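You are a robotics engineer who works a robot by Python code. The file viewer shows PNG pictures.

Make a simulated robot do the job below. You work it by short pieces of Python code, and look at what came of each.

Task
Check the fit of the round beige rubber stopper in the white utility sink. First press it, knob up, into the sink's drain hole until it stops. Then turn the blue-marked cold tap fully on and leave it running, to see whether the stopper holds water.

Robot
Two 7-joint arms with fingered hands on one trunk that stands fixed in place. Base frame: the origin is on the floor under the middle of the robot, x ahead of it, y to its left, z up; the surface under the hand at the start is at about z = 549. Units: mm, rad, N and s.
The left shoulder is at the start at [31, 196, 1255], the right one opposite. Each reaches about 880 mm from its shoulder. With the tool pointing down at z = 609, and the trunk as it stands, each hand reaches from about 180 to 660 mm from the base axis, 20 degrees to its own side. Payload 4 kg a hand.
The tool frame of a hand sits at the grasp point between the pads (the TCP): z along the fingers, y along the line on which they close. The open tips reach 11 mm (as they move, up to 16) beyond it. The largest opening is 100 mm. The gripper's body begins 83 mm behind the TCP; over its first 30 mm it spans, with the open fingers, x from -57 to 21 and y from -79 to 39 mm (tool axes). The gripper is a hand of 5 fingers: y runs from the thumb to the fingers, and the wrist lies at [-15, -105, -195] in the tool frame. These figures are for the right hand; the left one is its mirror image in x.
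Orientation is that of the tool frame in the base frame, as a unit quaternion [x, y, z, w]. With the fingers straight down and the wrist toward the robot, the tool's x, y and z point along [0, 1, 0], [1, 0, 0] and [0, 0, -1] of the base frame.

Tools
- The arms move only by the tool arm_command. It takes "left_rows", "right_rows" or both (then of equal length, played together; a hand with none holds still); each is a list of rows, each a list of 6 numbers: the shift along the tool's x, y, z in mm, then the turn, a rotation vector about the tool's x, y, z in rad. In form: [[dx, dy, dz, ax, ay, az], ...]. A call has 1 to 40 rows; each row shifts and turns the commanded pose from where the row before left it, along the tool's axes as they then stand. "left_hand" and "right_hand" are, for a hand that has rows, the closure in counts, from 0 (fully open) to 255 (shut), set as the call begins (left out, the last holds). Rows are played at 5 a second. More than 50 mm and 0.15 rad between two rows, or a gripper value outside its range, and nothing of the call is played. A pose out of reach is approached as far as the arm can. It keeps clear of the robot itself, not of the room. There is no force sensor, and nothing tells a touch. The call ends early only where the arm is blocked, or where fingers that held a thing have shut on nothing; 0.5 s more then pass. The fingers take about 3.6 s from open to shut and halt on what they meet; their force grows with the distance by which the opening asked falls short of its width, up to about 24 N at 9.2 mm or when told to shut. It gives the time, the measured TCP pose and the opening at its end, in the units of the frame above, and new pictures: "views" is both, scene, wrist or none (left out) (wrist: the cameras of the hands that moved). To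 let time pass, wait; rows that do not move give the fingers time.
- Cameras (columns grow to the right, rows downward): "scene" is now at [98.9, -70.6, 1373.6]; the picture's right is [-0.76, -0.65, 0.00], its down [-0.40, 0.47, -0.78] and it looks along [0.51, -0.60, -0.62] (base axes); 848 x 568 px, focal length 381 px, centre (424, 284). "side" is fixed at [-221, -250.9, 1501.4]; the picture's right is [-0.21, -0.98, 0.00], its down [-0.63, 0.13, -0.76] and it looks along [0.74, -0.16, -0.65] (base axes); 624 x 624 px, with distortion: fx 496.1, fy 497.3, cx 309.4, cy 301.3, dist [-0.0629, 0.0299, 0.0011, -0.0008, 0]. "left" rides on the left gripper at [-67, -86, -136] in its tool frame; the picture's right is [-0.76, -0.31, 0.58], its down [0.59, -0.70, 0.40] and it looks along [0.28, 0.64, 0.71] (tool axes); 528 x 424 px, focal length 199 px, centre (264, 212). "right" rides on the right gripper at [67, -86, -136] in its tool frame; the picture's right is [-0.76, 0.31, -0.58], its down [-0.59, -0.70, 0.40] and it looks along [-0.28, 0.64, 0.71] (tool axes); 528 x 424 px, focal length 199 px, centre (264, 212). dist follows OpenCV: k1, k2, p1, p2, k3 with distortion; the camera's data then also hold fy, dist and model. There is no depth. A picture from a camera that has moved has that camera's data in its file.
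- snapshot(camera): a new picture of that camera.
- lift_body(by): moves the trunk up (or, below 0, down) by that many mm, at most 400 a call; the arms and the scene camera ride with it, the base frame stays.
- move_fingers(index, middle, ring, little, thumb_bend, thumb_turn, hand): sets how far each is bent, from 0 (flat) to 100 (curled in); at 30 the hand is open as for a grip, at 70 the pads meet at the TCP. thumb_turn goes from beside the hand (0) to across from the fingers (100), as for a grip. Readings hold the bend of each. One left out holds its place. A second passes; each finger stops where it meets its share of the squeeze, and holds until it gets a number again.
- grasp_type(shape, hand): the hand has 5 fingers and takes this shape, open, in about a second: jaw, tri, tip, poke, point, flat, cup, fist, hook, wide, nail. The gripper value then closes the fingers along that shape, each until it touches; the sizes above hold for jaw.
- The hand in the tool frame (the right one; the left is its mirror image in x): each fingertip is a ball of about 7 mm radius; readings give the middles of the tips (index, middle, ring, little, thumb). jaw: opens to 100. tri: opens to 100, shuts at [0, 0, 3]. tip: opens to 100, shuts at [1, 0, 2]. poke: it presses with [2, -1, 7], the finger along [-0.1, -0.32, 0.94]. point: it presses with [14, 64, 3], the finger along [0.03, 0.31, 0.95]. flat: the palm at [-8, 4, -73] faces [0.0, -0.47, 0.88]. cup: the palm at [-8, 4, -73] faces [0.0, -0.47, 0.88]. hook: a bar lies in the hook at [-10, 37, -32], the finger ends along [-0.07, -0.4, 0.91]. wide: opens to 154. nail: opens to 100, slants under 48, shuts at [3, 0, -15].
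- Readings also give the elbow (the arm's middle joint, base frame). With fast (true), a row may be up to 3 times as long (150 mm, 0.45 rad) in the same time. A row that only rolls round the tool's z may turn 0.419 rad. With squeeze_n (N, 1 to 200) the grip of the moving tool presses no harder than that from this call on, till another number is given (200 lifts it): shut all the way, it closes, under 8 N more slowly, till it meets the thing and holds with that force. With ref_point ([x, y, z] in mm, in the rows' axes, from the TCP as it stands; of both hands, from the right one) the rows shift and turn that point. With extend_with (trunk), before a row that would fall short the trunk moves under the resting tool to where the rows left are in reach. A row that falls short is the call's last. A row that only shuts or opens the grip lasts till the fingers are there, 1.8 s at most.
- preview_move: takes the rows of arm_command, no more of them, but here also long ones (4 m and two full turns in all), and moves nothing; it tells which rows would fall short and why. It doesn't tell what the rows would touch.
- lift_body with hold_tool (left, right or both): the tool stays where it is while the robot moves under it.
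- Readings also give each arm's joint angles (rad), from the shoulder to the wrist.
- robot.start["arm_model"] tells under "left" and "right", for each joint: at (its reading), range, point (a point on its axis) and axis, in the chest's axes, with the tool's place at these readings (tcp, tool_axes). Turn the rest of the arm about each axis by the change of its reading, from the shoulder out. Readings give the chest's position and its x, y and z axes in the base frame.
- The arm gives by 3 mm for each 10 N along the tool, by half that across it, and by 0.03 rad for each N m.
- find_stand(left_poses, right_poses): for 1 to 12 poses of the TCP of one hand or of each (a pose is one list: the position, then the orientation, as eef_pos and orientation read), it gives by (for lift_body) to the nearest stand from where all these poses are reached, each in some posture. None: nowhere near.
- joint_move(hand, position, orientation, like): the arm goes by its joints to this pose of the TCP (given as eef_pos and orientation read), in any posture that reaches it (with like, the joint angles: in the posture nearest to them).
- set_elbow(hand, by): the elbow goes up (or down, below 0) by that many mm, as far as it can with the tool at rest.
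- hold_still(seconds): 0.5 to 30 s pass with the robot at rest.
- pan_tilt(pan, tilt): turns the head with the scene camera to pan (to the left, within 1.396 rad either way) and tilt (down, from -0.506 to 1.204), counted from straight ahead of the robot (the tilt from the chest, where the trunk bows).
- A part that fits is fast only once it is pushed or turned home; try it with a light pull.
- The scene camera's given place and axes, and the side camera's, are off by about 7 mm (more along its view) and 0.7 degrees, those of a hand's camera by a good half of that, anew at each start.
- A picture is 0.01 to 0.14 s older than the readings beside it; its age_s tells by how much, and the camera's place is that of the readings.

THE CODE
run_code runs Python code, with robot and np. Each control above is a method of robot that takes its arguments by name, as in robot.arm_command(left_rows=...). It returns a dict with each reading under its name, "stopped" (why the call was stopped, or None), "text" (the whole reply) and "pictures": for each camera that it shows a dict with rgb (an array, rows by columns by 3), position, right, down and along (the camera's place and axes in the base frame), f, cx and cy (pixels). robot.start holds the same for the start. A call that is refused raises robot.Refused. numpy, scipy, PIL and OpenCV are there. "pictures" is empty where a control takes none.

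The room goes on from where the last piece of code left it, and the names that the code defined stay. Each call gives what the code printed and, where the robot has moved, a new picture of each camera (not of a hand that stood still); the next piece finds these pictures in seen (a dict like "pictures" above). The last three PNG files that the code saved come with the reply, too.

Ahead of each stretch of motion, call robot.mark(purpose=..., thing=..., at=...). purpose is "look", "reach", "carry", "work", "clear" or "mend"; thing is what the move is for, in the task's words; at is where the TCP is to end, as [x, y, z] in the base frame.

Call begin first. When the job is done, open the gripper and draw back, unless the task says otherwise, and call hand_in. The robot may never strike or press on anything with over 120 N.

Request:
begin()

```text
The code runs in /workdir/runs/start0.
clock: 0.0
left_eef_pos: [488.3, -80.2, 1224.1]
left_orientation: [0.707, 0.708, -0.001, 0.0]
left_grip_width: 99.8
left_shape: jaw
left_bend: [30.0, 30.0, 30.0, 30.0, 30.0, 98.0]
left_fingertips: [[-6.2, 55.3, 0.0], [10.7, 57.7, 3.6], [28.3, 57.2, 0.2], [43.0, 53.2, -20.6], [-0.2, -57.8, 3.5]]
left_joint angles: [1.59, 0.127, -1.063, 1.759, 0.934, -2.011, 1.312]
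left_elbow: [374.2, 213.4, 1267.2]
right_eef_pos: [289.0, -431.8, 1085.3]
right_orientation: [0.707, 0.707, 0.0, 0.0]
right_grip_width: 99.8
right_shape: jaw
right_bend: [30.0, 30.0, 30.0, 30.0, 30.0, 98.0]
right_fingertips: [[6.1, 54.7, -0.2], [-10.6, 57.1, 4.0], [-27.7, 57.3, 0.4], [-43.0, 53.1, -20.4], [-0.3, -58.3, 3.7]]
right_joint angles: [0.29, 2.55, -0.948, 2.405, 0.185, 0.042, 1.892]
right_elbow: [-20.7, -409.8, 1518.5]
trunk travel left (down, up): [-453.0, 294.0]
chest position: [10.7, 0.6, 1255.8]
chest axes: [[0.9994, 0.0002, -0.0356], [-0.0002, 1.0, 0.0001], [0.0356, -0.0001, 0.9994]]
head pan, tilt: [-0.867, 0.67]
at 0 s; pictures: scene, right, left, side
```

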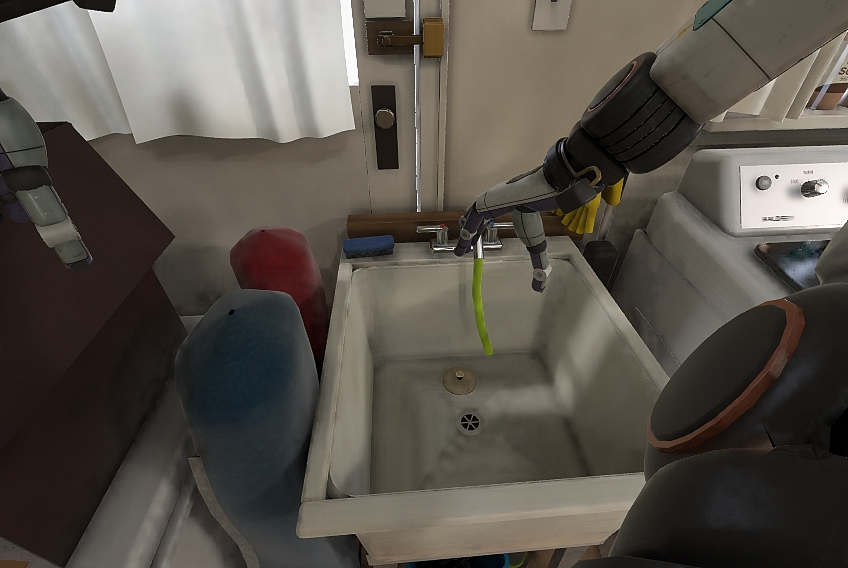

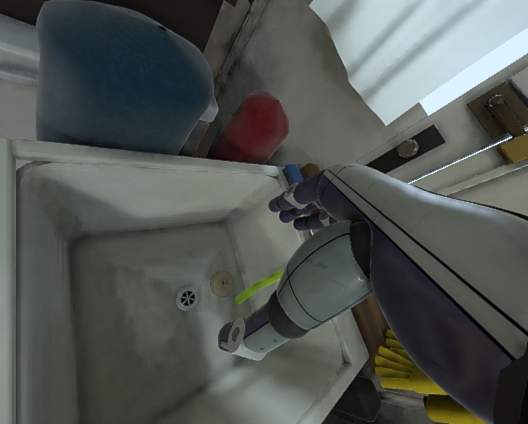

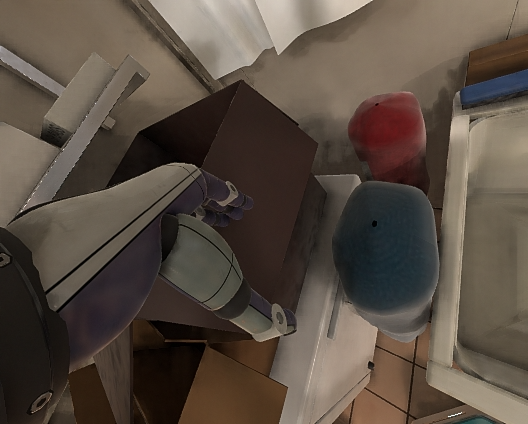

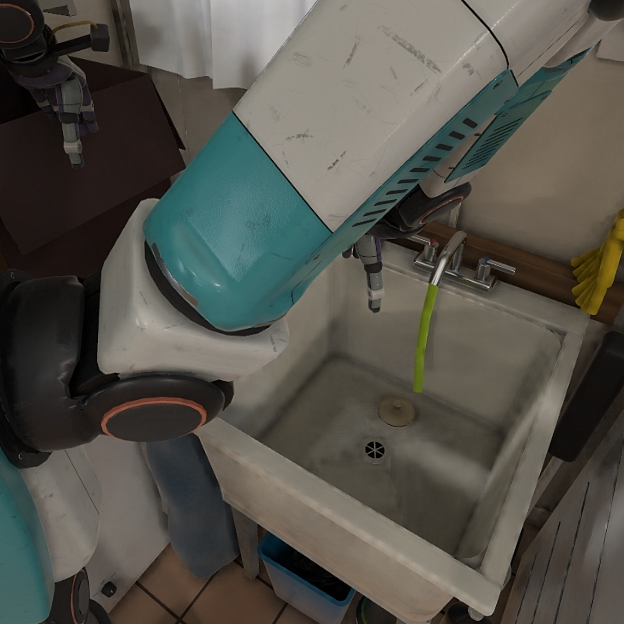

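```python
import numpy as np, cv2
from PIL import Image
S=robot.start
print(S.keys())
for k,v in S['pictures'].items():
    print(k,{a:(b if a!='rgb' else b.shape) for a,b in v.items()})
print(S['arm_model'])
def crop(p,box,scale,name):
    im=Image.fromarray(p['rgb']).crop(box)
    im=im.resize((int(im.width*scale),int(im.height*scale)),Image.BICUBIC); im.save(name)
P0=S['pictures']
crop(P0['scene'],(400,200,560,450),5,'a.png')
crop(P0['side'],(340,210,540,480),4.5,'b.png')
crop(P0['right'],(160,240,300,340),7,'c.png')
```

```text
dict_keys(['stopped', 'text', 'clock', 'left_eef_pos', 'left_orientation', 'left_grip_width', 'left_shape', 'left_bend', 'left_fingertips', 'left_joint angles', 'left_elbow', 'right_eef_pos', 'right_orientation', 'right_grip_width', 'right_shape', 'right_bend', 'right_fingertips', 'right_joint angles', 'right_elbow', 'trunk travel left (down, up)', 'chest position', 'chest axes', 'head pan, tilt', 'pictures', 'arm_model'])
scene {'position': array([  98.9,  -70.6, 1373.6]), 'right': array([-7.621e-01, -6.474e-01,  2.000e-04]), 'down': array([-0.4024,  0.4735, -0.7835]), 'along': array([ 0.5072, -0.5972, -0.6214]), 'f': 381.4, 'cx': 424.0, 'cy': 284.0, 'age_s': 0.02, 'rgb': (568, 848, 3)}
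right {'position': array([ 203.3, -365.5, 1222. ]), 'right': array([ 0.3075, -0.7578,  0.5755]), 'down': array([-0.7038, -0.5882, -0.3984]), 'along': array([ 0.6404, -0.2825, -0.7142]), 'f': 199.4, 'cx': 264.0, 'cy': 212.0, 'age_s': 0.039, 'rgb': (424, 528, 3)}
left {'position': array([ 403. , -146.3, 1359.4]), 'right': array([-0.3079, -0.7572, -0.5761]), 'down': array([-0.7047,  0.5884, -0.3967]), 'along': array([ 0.6393,  0.2838, -0.7147]), 'f': 199.4, 'cx': 264.0, 'cy': 212.0, 'age_s': 0.03, 'rgb': (424, 528, 3)}
side {'position': array([-221. , -250.9, 1501.4]), 'right': array([-0.2077, -0.9782,  0.    ]), 'down': array([-0.6347,  0.1347, -0.7609]), 'along': array([ 0.7443, -0.158 , -0.6489]), 'f': 496.1, 'cx': 309.4, 'cy': 301.3, 'fy': 497.3, 'dist': array([-0.0629,  0.0299,  0.0011, -0.0008,  0.    ]), 'model': 'radial', 'age_s': 0.074, 'rgb': (624, 624, 3)}
{'left': {'at': [1.59017, 0.12776, -1.06256, 1.76016, 0.93393, -2.0101, 1.31214], 'range': [[-1.15192, 2.96706], [-0.40143, 2.56563], [-2.56563, 2.56563], [0.03491, 2.51327], [-2.86234, 2.86234], [-2.00713, 2.00713], [-3.00197, 3.00197]], 'point': [[19.6, 125.4, 0.3], [19.6, 196.4, 0.2], [121.7, 209.5, 2.3], [363.0, 213.7, 21.9], [384.4, 123.9, 73.5], [365.7, -64.6, 176.2], [400.3, -64.6, 133.4]], 'axis': [[0.0, -1.0, 0.0001], [-0.0198, 0.0001, 0.9998], [-0.9917, -0.1274, -0.0196], [0.0793, -0.4828, -0.8721], [0.0868, 0.8749, -0.4764], [-0.7512, -0.2566, -0.6081], [-0.6291, -0.0004, 0.7773]], 'slides': [False, False, False, False, False, False, False], 'tcp': [477.6, -79.6, -15.0], 'tool_axes': [[-0.0009, 1.0, -0.0003], [0.9994, 0.0009, 0.0347], [0.0347, -0.0002, -0.9994]]}, 'right': {'at': [0.2906, 2.55028, -0.94771, 2.40524, 0.18448, 0.04206, 1.89229], 'range': [[-1.15192, 2.96706], [-0.40143, 2.56563], [-2.56563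, 2.56563], [0.03491, 2.51327], [-2.86234, 2.86234], [-2.00713, 2.00713], [-3.00197, 3.00197]], 'point': [[19.6, -125.0, 0.3], [19.6, -196.0, 0.3], [-5.0, -253.4, 82.2], [-41.2, -407.8, 265.2], [34.2, -438.4, 197.6], [171.9, -447.0, 32.1], [206.5, -447.0, -10.6]], 'axis': [[0.0, -1.0, 0.0001], [-0.958, 0.0, -0.2868], [-0.2381, -0.5573, 0.7954], [0.6846, 0.4846, 0.5445], [0.639, -0.0398, -0.7681], [0.7373, 0.3161, 0.597], [0.6293, 0.0001, -0.7772]], 'slides': [False, False, False, False, False, False, False], 'tcp': [283.8, -432.0, -159.1], 'tool_axes': [[-0.0002, 1.0, 0.0], [0.9994, 0.0002, 0.0348], [0.0348, 0.0, -0.9994]]}}
at 0 s; pictures: a.png, b.png, c.png
```

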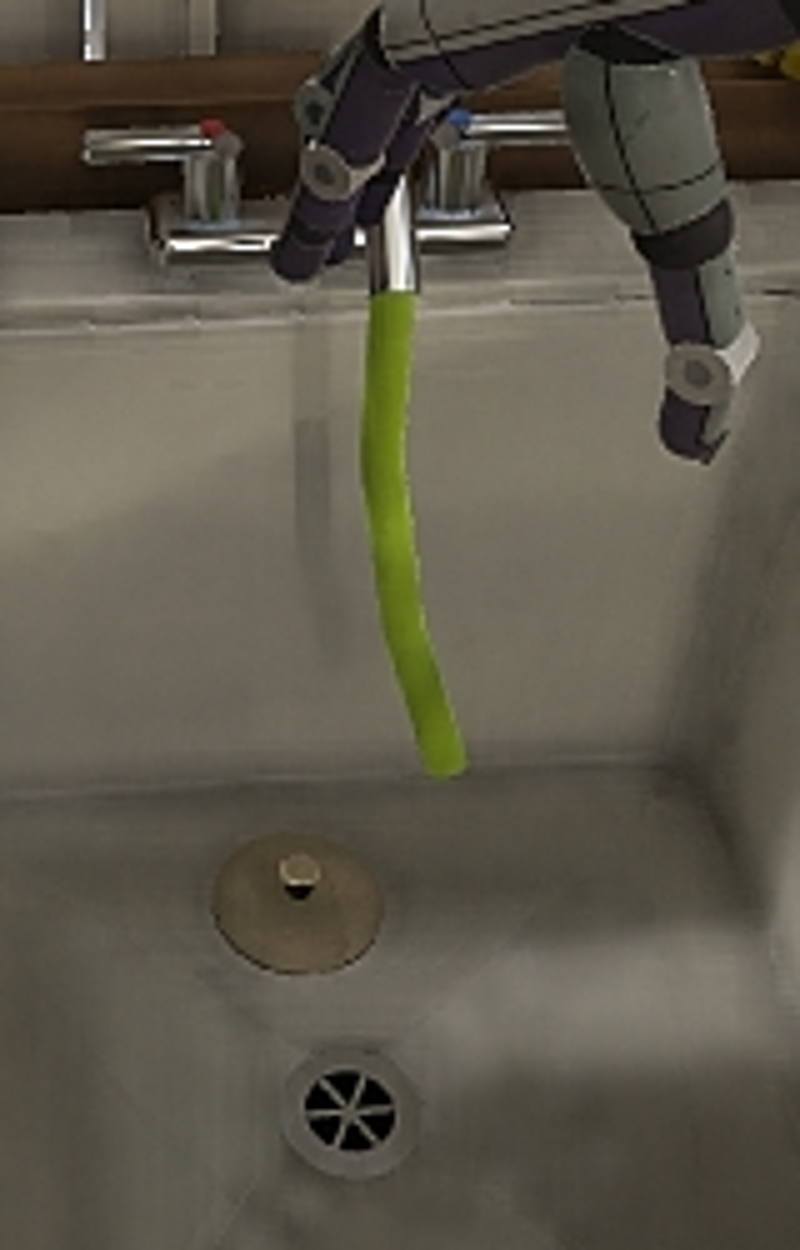

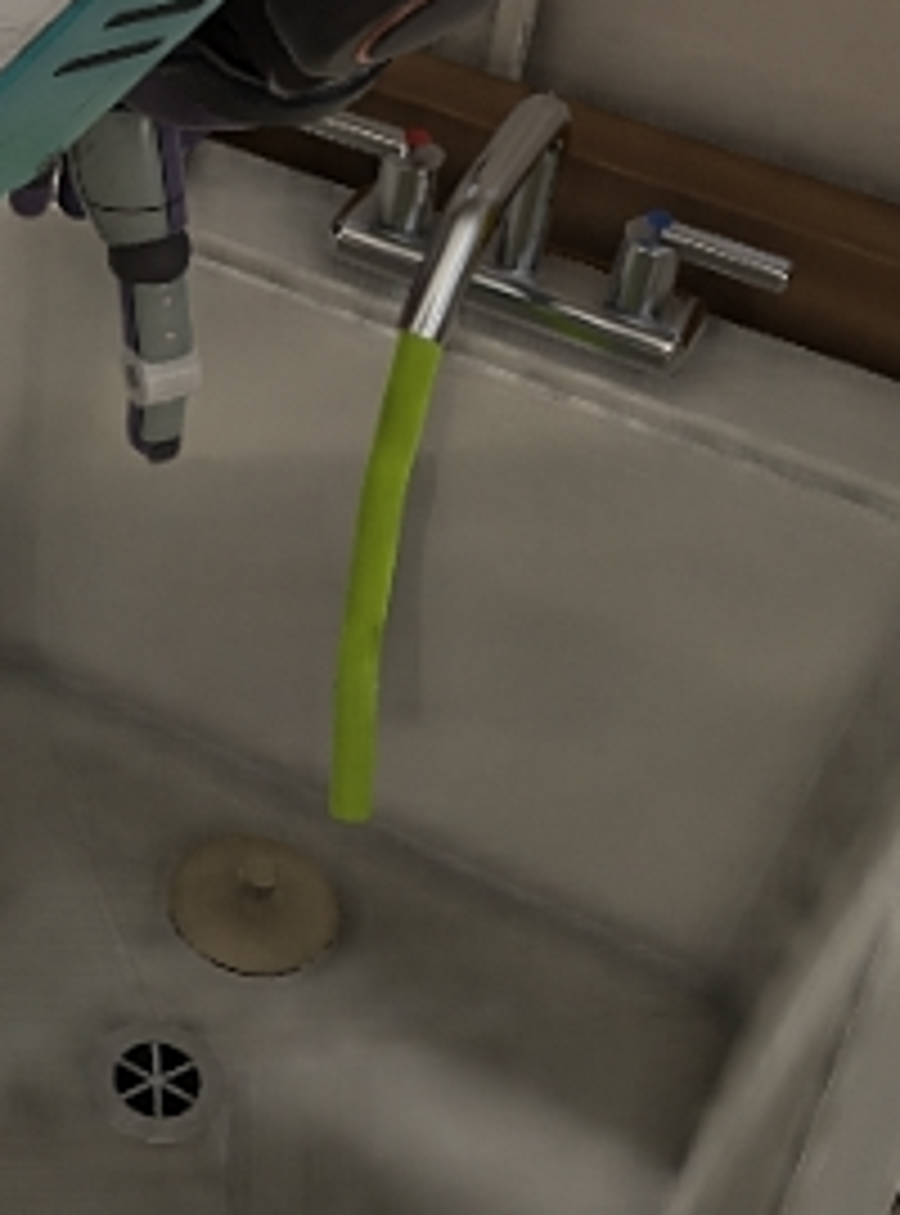

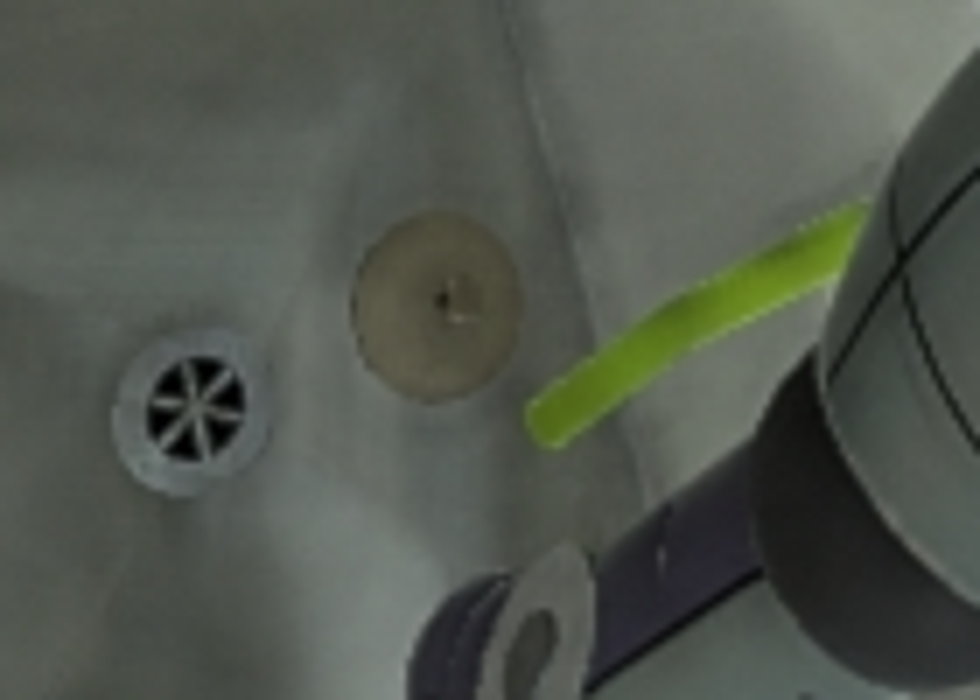

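```python
from scipy.spatial.transform import Rotation as Rot
np.set_printoptions(precision=3,suppress=True,linewidth=160)
def ray(p,u,v):
    fx=p['f']; fy=p.get('fy',fx)
    if 'dist' in p and p['dist'] is not None:
        K=np.array([[fx,0,p['cx']],[0,fy,p['cy']],[0,0,1.]])
        x,y=cv2.undistortPoints(np.array([[[u,v]]],float),K,np.array(p['dist'],float))[0,0]
    else:
        x=(u-p['cx'])/fx;y=(v-p['cy'])/fy
    d=np.array(p['along'])+x*np.array(p['right'])+y*np.array(p['down'])
    return np.array(p['position'],float),d/np.linalg.norm(d)
def proj(p,X):
    d=np.array(X,float)-p['position']
    z=d@p['along'];x=d@p['right']/z;y=d@p['down']/z
    fx=p['f']; fy=p.get('fy',fx)
    if 'dist' in p:
        k1,k2,p1,p2,k3=p['dist'];r2=x*x+y*y;k=1+k1*r2+k2*r2*r2+k3*r2**3
        x,y=x*k+2*p1*x*y+p2*(r2+2*x*x),y*k+p1*(r2+2*y*y)+2*p2*x*y
    return np.array([p['cx']+fx*x,p['cy']+fy*y])
def tri(obs):
    A=np.zeros((3,3));b=np.zeros(3);R=[]
    for p,u,v in obs:
        o,d=ray(p,u,v);M=np.eye(3)-np.outer(d,d);A+=M;b+=M@o;R.append((o,M))
    X=np.linalg.solve(A,b)
    return X,[round(float(np.linalg.norm(M@(X-o))),1) for o,M in R]
def onz(p,u,v,z):
    o,d=ray(p,u,v);return o+d*(z-o[2])/d[2]
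sc,sd,rc,lc=P0['scene'],P0['side'],P0['right'],P0['left']
A=lambda x,y:(sc,400+x/5,200+y/5)
B=lambda x,y:(sd,340+x/4.5,210+y/4.5)
C=lambda x,y:(rc,160+x/7,240+y/7)
pts={'drain':[A(350,1111),B(157,1080),C(196,409)],
'disc':[A(298,903),B(254,904),C(436,306)],
'knob':[A(299,869),B(257,871),C(464,297)],
'hoseend':[A(445,768),B(351,815),C(542,427)],
'hosetop':[A(394,293),B(421,338)],
'blue':[A(459,118),B(658,219)],
'red':[A(212,127),B(417,138)],
'redtip':[A(84,147),B(310,120)],
}
for k,o in pts.items():
    print(k,tri(o), tri(o[:2])[0])
print([onz(*o,549) for o in pts['drain']])
print([onz(*o,555) for o in pts['disc']])
# thumb tip check
R0=Rot.from_quat(S['right_orientation']).as_matrix()
for t in S['right_fingertips']:
    X=np.array(S['right_eef_pos'])+R0@t
    print(X,(proj(sc,X)-[400,200])*5,(proj(sd,X)-[340,210])*4.5,proj(rc,X))
crop(sc,(280,180,700,568),2.6,'a.png')
crop(sd,(180,200,624,624),2.5,'b.png')
crop(rc,(0,100,440,424),2.6,'c.png')
```

```text
drain (array([ 331.411, -510.149,  581.782]), [3.1, 1.3, 1.9]) [ 335.375 -513.35   575.165]
disc (array([ 416.445, -586.607,  584.717]), [3.7, 2.0, 3.3]) [ 423.032 -592.69   575.467]
knob (array([ 417.842, -586.876,  610.106]), [3.8, 1.2, 2.7]) [ 423.169 -591.081  603.344]
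hoseend (array([ 350.553, -591.466,  731.548]), [3.4, 1.0, 2.8]) [ 355.445 -595.752  725.727]
hosetop (array([ 420.993, -618.678,  940.501]), [0.8, 0.8]) [ 420.993 -618.678  940.501]
blue (array([ 475.571, -752.188,  942.124]), [0.9, 0.9]) [ 475.571 -752.188  942.124]
red (array([ 556.485, -673.762,  941.706]), [0.9, 0.9]) [ 556.485 -673.762  941.706]
redtip (array([ 606.861, -643.702,  924.456]), [2.0, 2.0]) [ 606.861 -643.702  924.456]
[array([ 344.36, -529.42,  549.  ]), array([ 349.596, -519.453,  549.   ]), array([ 336.011, -516.754,  549.   ])]
[array([ 432.548, -607.499,  555.   ]), array([ 435.813, -599.085,  555.   ]), array([ 423.58 , -594.351,  555.   ])]
[ 343.7 -425.7 1085.5] [280.154 268.548] [ 29.093 206.915] [273.986 203.199]
[ 346.1 -442.4 1081.3] [308.351 252.376] [ 76.099 207.208] [283.797 212.732]
[ 346.3 -459.5 1084.9] [344.285 215.85 ] [127.092 191.541] [297.507 220.554]
[ 342.1 -474.8 1105.7] [393.848 135.132] [181.724 139.603] [321.588 224.718]
[ 230.7 -432.1 1081.6] [668.585 438.797] [154.189 440.089] [232.032 322.657]
at 0 s; pictures: a.png, b.png, c.png
```

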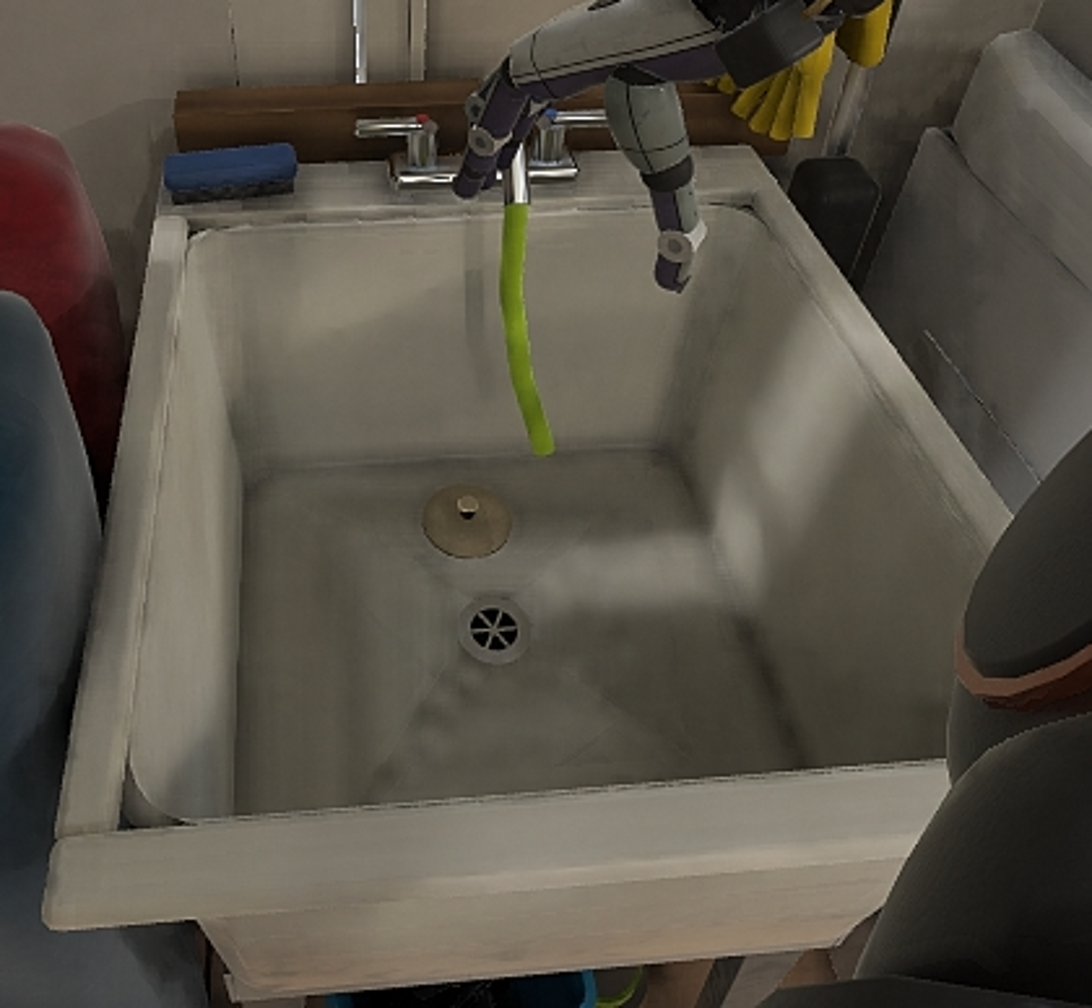

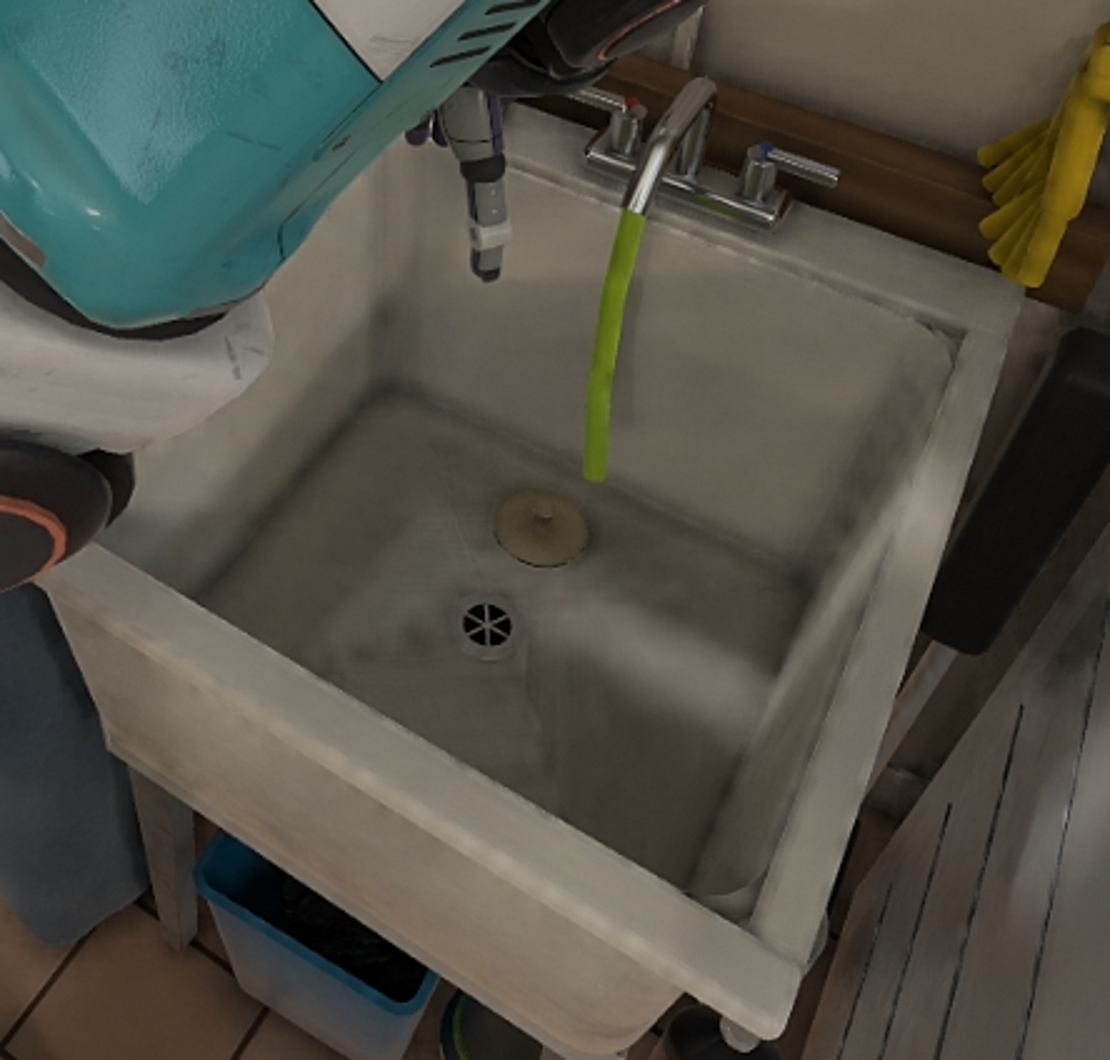

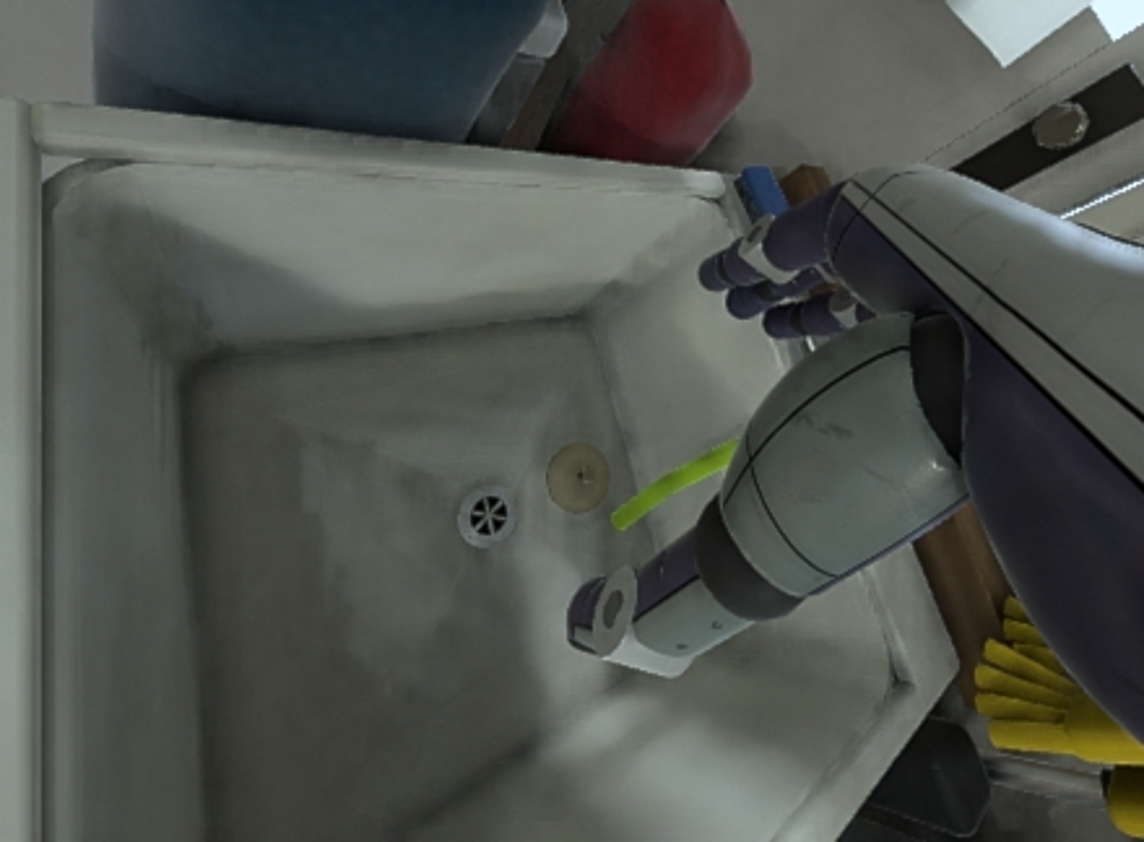

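```python
A2=lambda x,y:(sc,280+x/2.6,180+y/2.6)
B2=lambda x,y:(sd,180+x/2.5,200+y/2.5)
C2=lambda x,y:(rc,x/2.6,100+y/2.6)
p2={'BRo':[A2(750,146),B2(1024,288),C2(958,665)],
'BRi':[A2(755,203),B2(968,332),C2(914,684)],
'BLi':[A2(187,222),C2(722,195),(lc,469,116)],
'FLi':[A2(120,829),C2(40,150),(lc,449,369)],
'plateR':[A2(578,172),B2(775,217)],
'plateL':[A2(393,180),B2(587,156)],
}
for k,o in p2.items(): print(k,tri(o))
for z in (880,890):
    print('FRi',onz(*B2(748,932),z),'FRo',onz(*B2(790,1010),z),'FLo',onz(*A2(45,905),z),'front inner',onz(*B2(95,543),z),onz(*A2(945,760),z))
print('bluetip',onz(*B(785,272),932),onz(*B(680,238),932), 'red lever',onz(*A(84,147),932))
print('disc edges',onz(*A(212,903),580),onz(*A(384,905),580), 'drain',onz(*A(305,1111),580),onz(*A(396,1111),580),onz(*A(279,869),605),onz(*A(320,869),605))
crop(sd,(400,220,530,300),10,'a.png')
crop(sc,(405,210,535,270),10,'b.png')
crop(sc,(435,360,495,445),12,'c.png')
```

```text
BRo (array([ 353.537, -928.693,  869.662]), [5.8, 1.9, 4.2])
BRi (array([ 314.735, -852.353,  870.261]), [2.2, 1.3, 1.1])
BLi (array([ 705.593, -511.107,  844.486]), [9.2, 4.1, 6.3])
FLi (array([ 331.874, -140.166,  856.446]), [10.5, 5.0, 10.4])
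plateR (array([ 443.078, -754.996,  895.224]), [0.4, 0.4])
plateL (array([ 566.063, -646.897,  885.626]), [2.1, 2.1])
FRi [ -36.815 -497.224  880.   ] FRo [ -72.446 -500.755  880.   ] FLo [ 319.941 -105.386  880.   ] front inner [ 255.542 -209.949  880.   ] [  35.251 -430.934  880.   ]
FRi [ -39.779 -493.26   890.   ] FRo [ -74.836 -496.734  890.   ] FLo [ 315.463 -104.681  890.   ] front inner [ 247.873 -210.608  890.   ] [  36.54  -423.634  890.   ]
bluetip [ 439.732 -796.094  932.   ] [ 471.665 -763.083  932.   ] red lever [ 601.161 -636.659  932.   ]
disc edges [ 455.623 -562.835  580.   ] [ 388.393 -618.34   580.   ] drain [ 350.896 -498.776  580.   ] [ 319.018 -525.863  580.   ] [ 431.683 -585.342  605.   ] [ 416.057 -598.62   605.   ]
at 0 s; pictures: a.png, b.png, c.png
```

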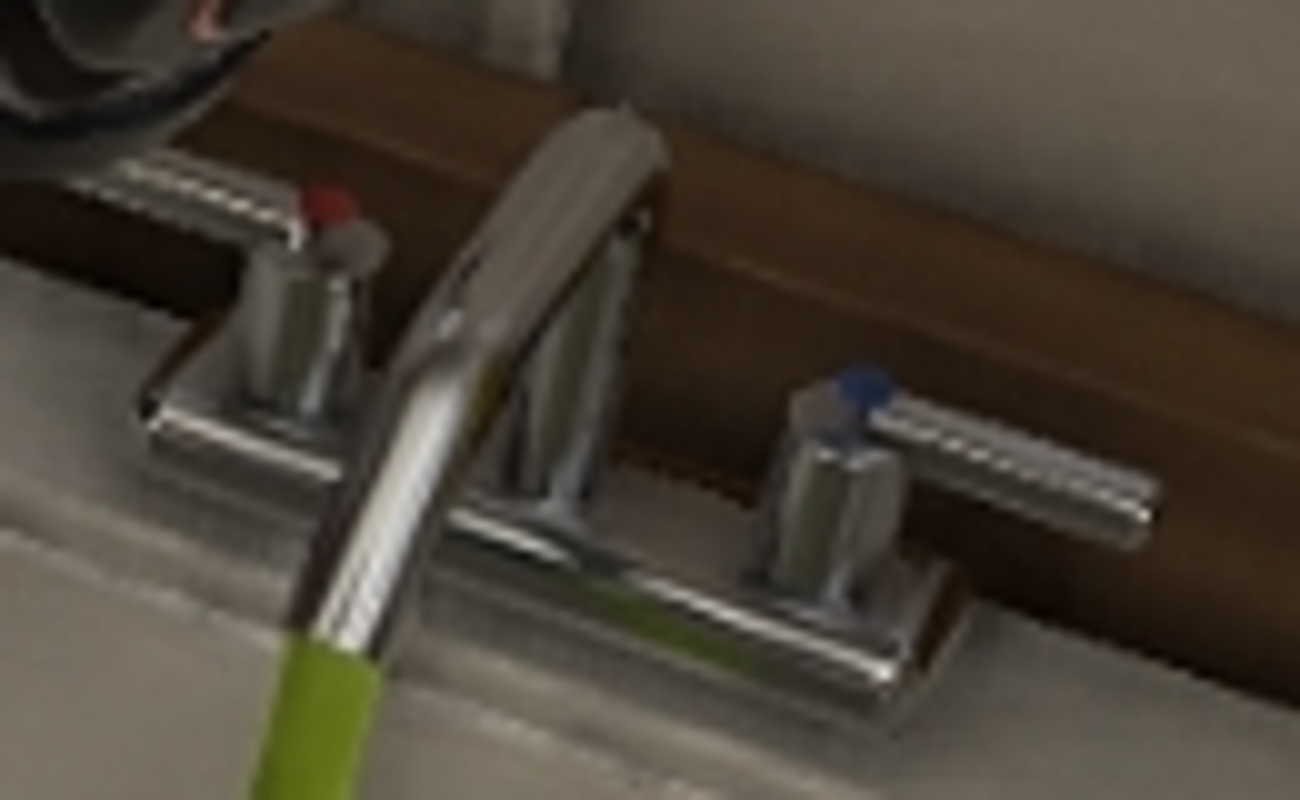

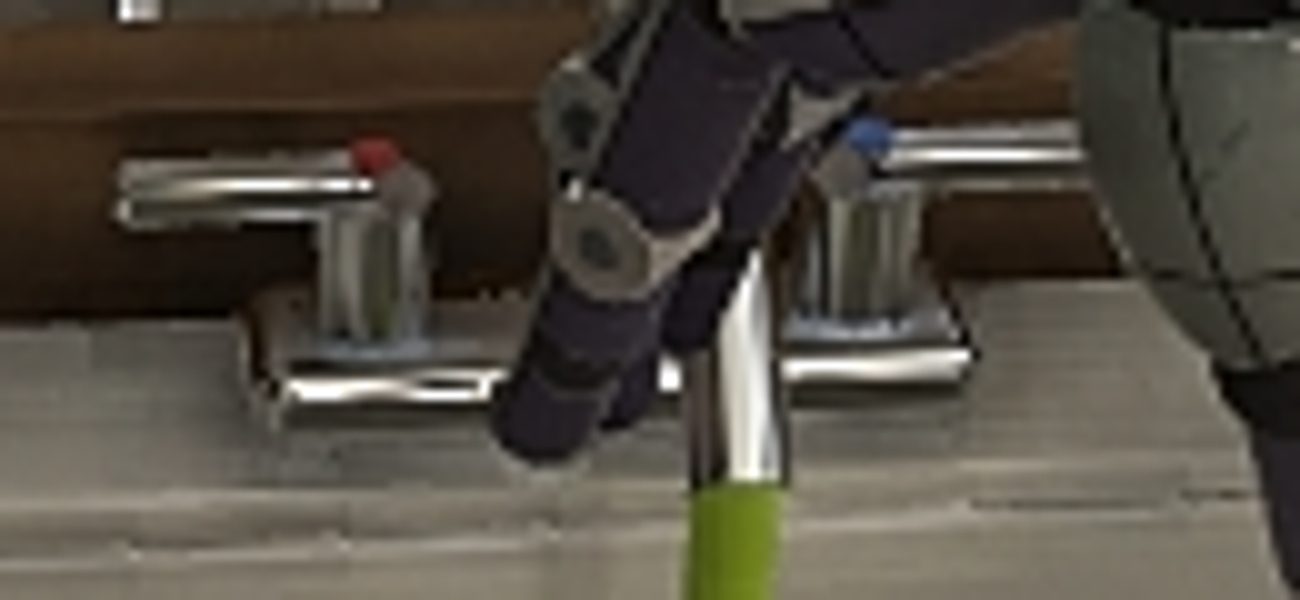

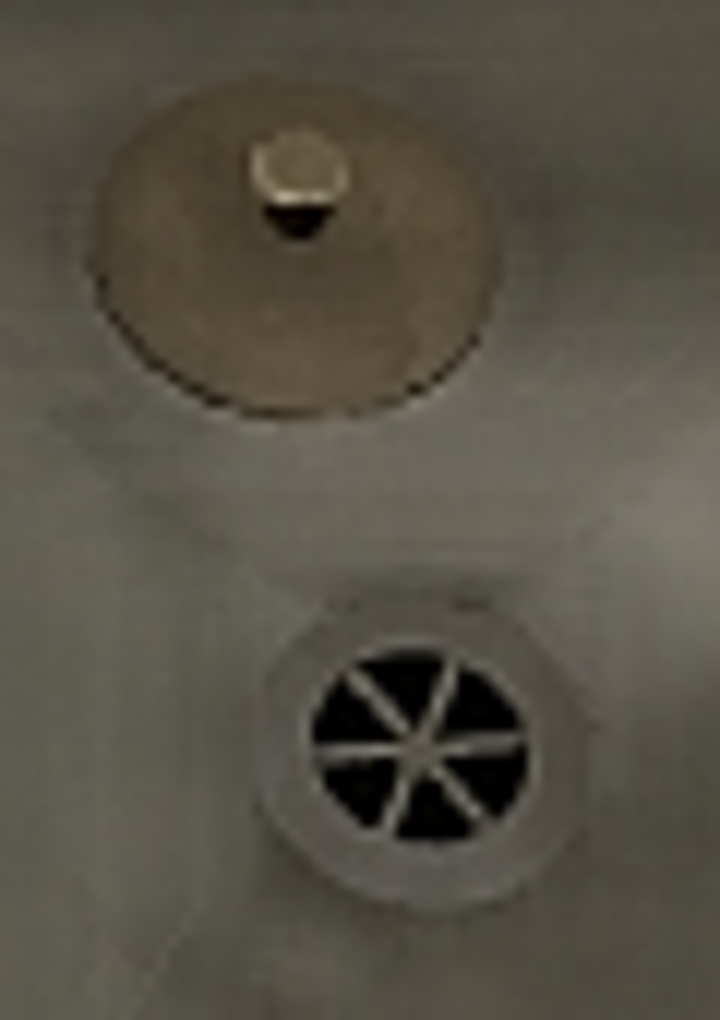

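```python
print('blue bag dot',tri([(sc,232,312),(lc,375,224),(rc,163,28)]))
print('box corner',tri([(sc,175,236),(lc,318,146)]),tri([(sc,68,122),(lc,243,80)]))
O=np.array([333,-511,0.]); ang=np.radians(-45.5)
bv=np.array([np.cos(ang),np.sin(ang),0]); lv=np.array([-bv[1],bv[0],0]); zv=np.array([0,0,1.])
def sk(X): d=np.array(X)-O; return np.array([d@bv,d@lv,d[2]])
def ws(b,l,z): return O+b*bv+l*lv+z*zv
for nm,o in {'floorBL':[A2(245,475),B2(380,388),C2(582,318)],'floorBR':[A2(672,452),B2(805,585)]}.items():
    X,e=tri(o);print(nm,sk(X),e)
print('floor back edge',sk(onz(*A2(460,458),590)),sk(onz(*B2(580,470),590)),sk(onz(*C2(625,460),590)))
for k,o in {**pts,**p2}.items(): print(k,sk(tri(o)[0]))
# hand profile
def onplane(p,u,v,P,n):
    o,d=ray(p,u,v);return o+d*((P-o)@n)/(d@n)
T0=np.array(S['right_eef_pos'])
for uv in [(476,200),(485,190),(510,178),(543,165),(548,150),(460,218)]:
    print(uv,R0.T@(onplane(sc,*uv,T0+R0@[10,0,0],R0[:,0])-T0))
def Rdown(az):
    a=np.radians(az);h=np.array([np.cos(a),np.sin(a),0]);z=np.array([0,0,-1.]);return np.column_stack([np.cross(h,z),h,z])
def pose(P,R): return [float(x) for x in P]+[float(x) for x in Rot.from_matrix(R).as_quat()]
for az in (-100,-110,-120,-130):
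    r=robot.find_stand(right_poses=[pose([420,-588,590],Rdown(az)),pose([333,-511,570],Rdown(az)),pose(ws(50,70,760),Rdown(az))])
    print(az,r['text'])
crop(sc,(440,60,720,310),4,'a.png')
crop(sd,(0,0,160,190),5,'b.png')
```

```text
blue bag dot (array([ 528.646, -181.984, 1038.402]), [6.6, 5.7, 1.3])
box corner (array([ 700.46 , -196.965, 1077.668]), [7.0, 7.0]) (array([ 729.732, -156.179, 1244.711]), [3.3, 3.3])
floorBL [183.399 220.329 581.823] [8.0, 1.8, 6.3]
floorBR [ 187.894 -217.804  582.146] [2.0, 2.0]
floor back edge [191.72    4.838 590.   ] [188.81    1.781 590.   ] [177.277   8.097 590.   ]
drain [ -1.72   -0.537 581.782]
disc [112.414   6.524 584.717]
knob [113.585   7.332 610.106]
hoseend [ 69.696 -43.879 731.548]
hosetop [138.477 -12.712 940.501]
blue [271.957 -67.362 942.124]
red [272.732  45.319 941.706]
redtip [286.601 102.32  924.456]
BRo [ 312.314 -278.117  869.662]
BRi [ 230.668 -252.285  870.261]
BLi [261.23  265.678 844.486]
FLi [-265.286  259.118  856.446]
plateR [251.185 -92.506 895.224]
plateL [260.284  70.981 885.626]
(476, 200) [ 10.     28.656 -88.714]
(485, 190) [  10.      18.052 -104.303]
(510, 178) [  10.     -10.563 -126.264]
(543, 165) [  10.     -43.612 -148.522]
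(548, 150) [  10.     -45.585 -163.524]
(460, 218) [ 10.     49.443 -57.819]
-100 by: -200.0
-110 by: -300.0
-120 by: -300.0
-130 by: -300.0
at 0 s; pictures: scene, side, a.png, b.png
```

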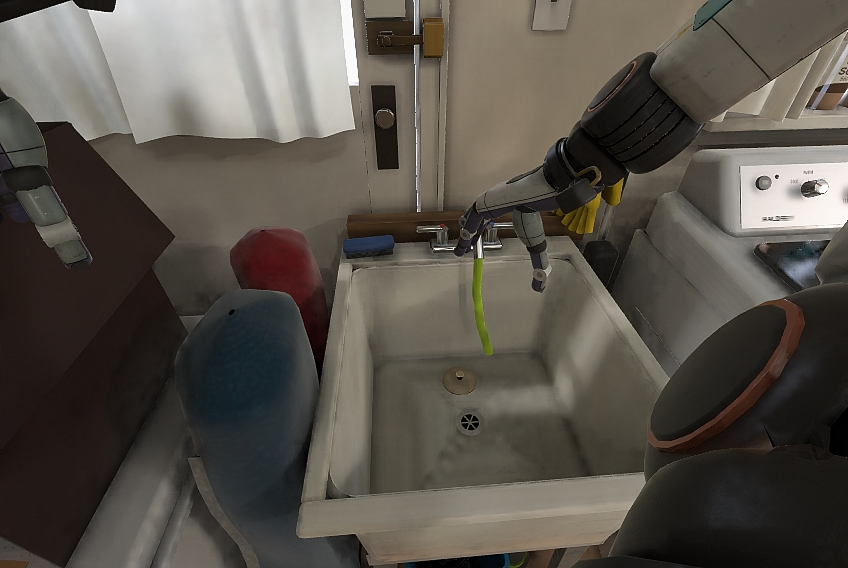

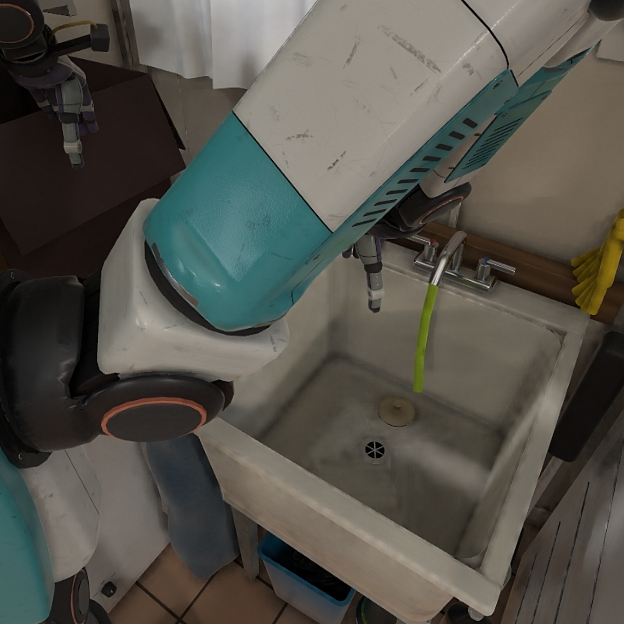

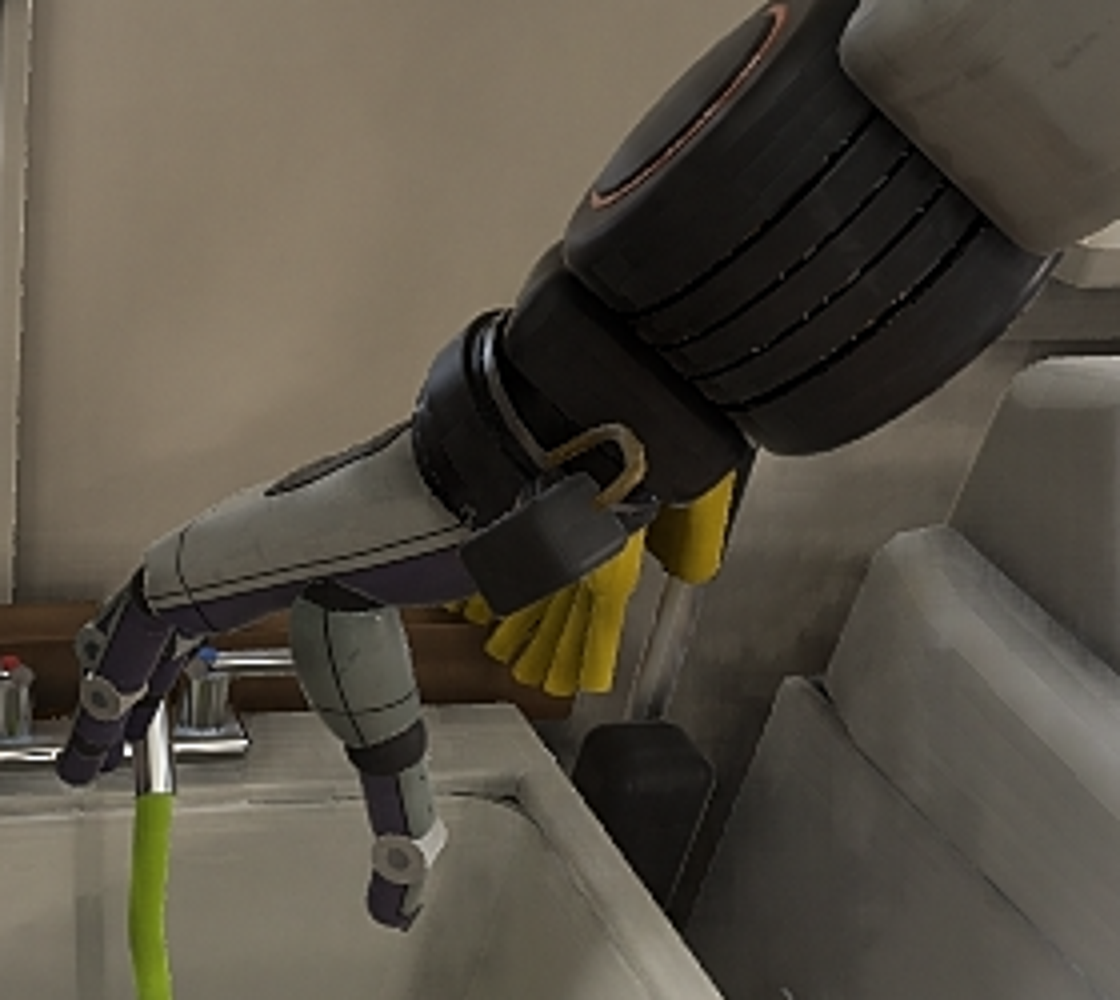

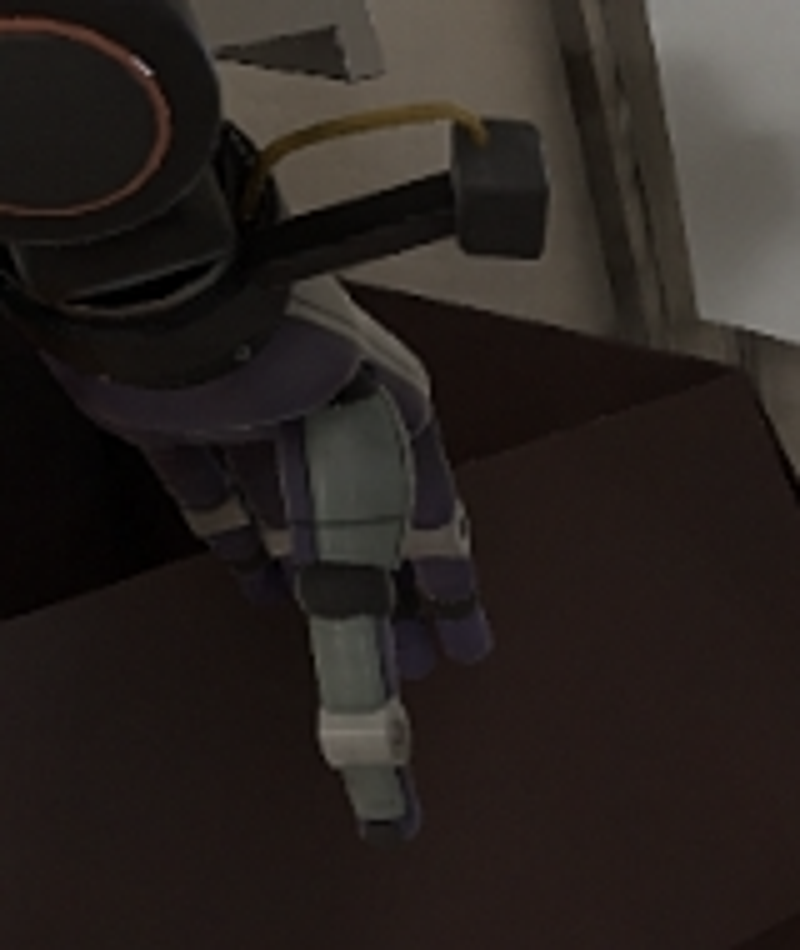

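```python
from scipy.optimize import least_squares
AM=S['arm_model']
def fk(q,side='right',chest=None):
    m=AM[side];Rm=np.eye(3);t=np.zeros(3);ptsj=[]
    for i in range(7):
        p=np.array(m['point'][i]);a=np.array(m['axis'][i]);a=a/np.linalg.norm(a)
        ptsj.append(Rm@p+t)
        Ri=Rot.from_rotvec(a*(q[i]-m['at'][i])).as_matrix()
        t=Rm@(p-Ri@p)+t;Rm=Rm@Ri
    P=Rm@np.array(m['tcp'])+t;Rt=Rm@np.array(m['tool_axes']).T
    cp,cR=chest
    return cp+cR@P,cR@Rt,[cp+cR@x for x in ptsj]
def chest_of(r): return np.array(r['chest position']),np.array(r['chest axes']).T
ch0=chest_of(S)
q0=np.array(S['right_joint angles'])
print(fk(q0,chest=ch0))
for e in (0.035,0.2,0.4,0.6,0.8,1.0):
    q=q0.copy();q[3]=e;J=fk(q,chest=ch0)[2];print(e,np.linalg.norm(J[5]-J[1]))
def rows_between(P,R,P1,R1,n):
    rv=Rot.from_matrix(R.T@R1).as_rotvec();rows=[];Rc=R.copy()
    for i in range(n):
        rows.append([float(x) for x in Rc.T@((np.array(P1)-P)/n)]+[float(x) for x in rv/n]);Rc=Rc@Rot.from_rotvec(rv/n).as_matrix()
    return rows
for az in (-95,-110):
  for z in (700,640,600):
    H=ws(20,70,800)
    rows=rows_between(T0,R0,H,Rdown(az),16)+rows_between(H,Rdown(az),[419,-588,z],Rdown(az),8)
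    print(az,z,robot.preview_move(right_rows=rows)['text'])
for az in (-95,-105,-115):
  for z in (620,600,580):
    print(az,z,robot.find_stand(right_poses=[pose([419,-588,z],Rdown(az))])['text'])
crop(lc,(100,50,470,424),3,'a.png')
crop(sc,(0,80,340,568),2.3,'b.png')
```

```text
(array([ 288.644, -431.429, 1086.42 ]), array([[ 0.   ,  1.   , -0.001],
       [ 1.   , -0.   ,  0.   ],
       [ 0.   , -0.001, -1.   ]]), [array([  30.324, -124.396, 1255.39 ]), array([  30.338, -195.396, 1255.382]), array([   8.734, -252.833, 1338.101]), array([ -20.784, -407.315, 1522.236]), array([  52.116, -437.903, 1451.937]), array([ 183.731, -446.469, 1281.547]), array([ 216.764, -446.463, 1237.621])])
0.035 661.0014176252178
0.2 662.8151007014408
0.4 658.9794353424736
0.6 648.5701690063929
0.8 631.6919116758369
1.0 608.5142999592326
-95 700 every row is in reach
right fingertips at the last pose, as now bent (base frame): [[420.0, -644.0, 702.0], [403.0, -644.0, 698.0], [386.0, -643.0, 702.0], [372.0, -637.0, 723.0], [424.0, -531.0, 699.0]]
-95 640 every row is in reach
right fingertips at the last pose, as now bent (base frame): [[420.0, -644.0, 642.0], [403.0, -644.0, 638.0], [386.0, -643.0, 642.0], [371.0, -637.0, 663.0], [424.0, -531.0, 639.0]]
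-95 600 every row is in reach
right fingertips at the last pose, as now bent (base frame): [[420.0, -644.0, 602.0], [403.0, -644.0, 598.0], [386.0, -643.0, 602.0], [371.0, -637.0, 623.0], [424.0, -531.0, 599.0]]
-110 700 every row is in reach
right fingertips at the last pose, as now bent (base frame): [[405.0, -642.0, 702.0], [389.0, -638.0, 698.0], [373.0, -632.0, 702.0], [360.0, -623.0, 723.0], [438.0, -534.0, 699.0]]
-110 640 every row is in reach
right fingertips at the last pose, as now bent (base frame): [[405.0, -642.0, 642.0], [389.0, -638.0, 638.0], [373.0, -632.0, 642.0], [360.0, -623.0, 663.0], [438.0, -534.0, 639.0]]
-110 600 right hand would fall short: row 24 (row 24: the arm is stretched; short by 19.0 mm and 0.0 rad; the last pose is in reach with the trunk moved by -100.0 mm; with extend_with the robot looks for a place from which the rows are in reach)
right fingertips at the last pose, as now bent (base frame): [[405.0, -642.0, 602.0], [389.0, -638.0, 598.0], [373.0, -632.0, 602.0], [360.0, -623.0, 623.0], [438.0, -534.0, 599.0]]
-95 620 by: -200.0
-95 600 by: -200.0
-95 580 by: -200.0
-105 620 by: -200.0
-105 600 by: -200.0
-105 580 by: -300.0
-115 620 by: -200.0
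-115 600 by: -300.0
-115 580 by: -300.0
at 0 s; pictures: scene, side, a.png, b.png
```

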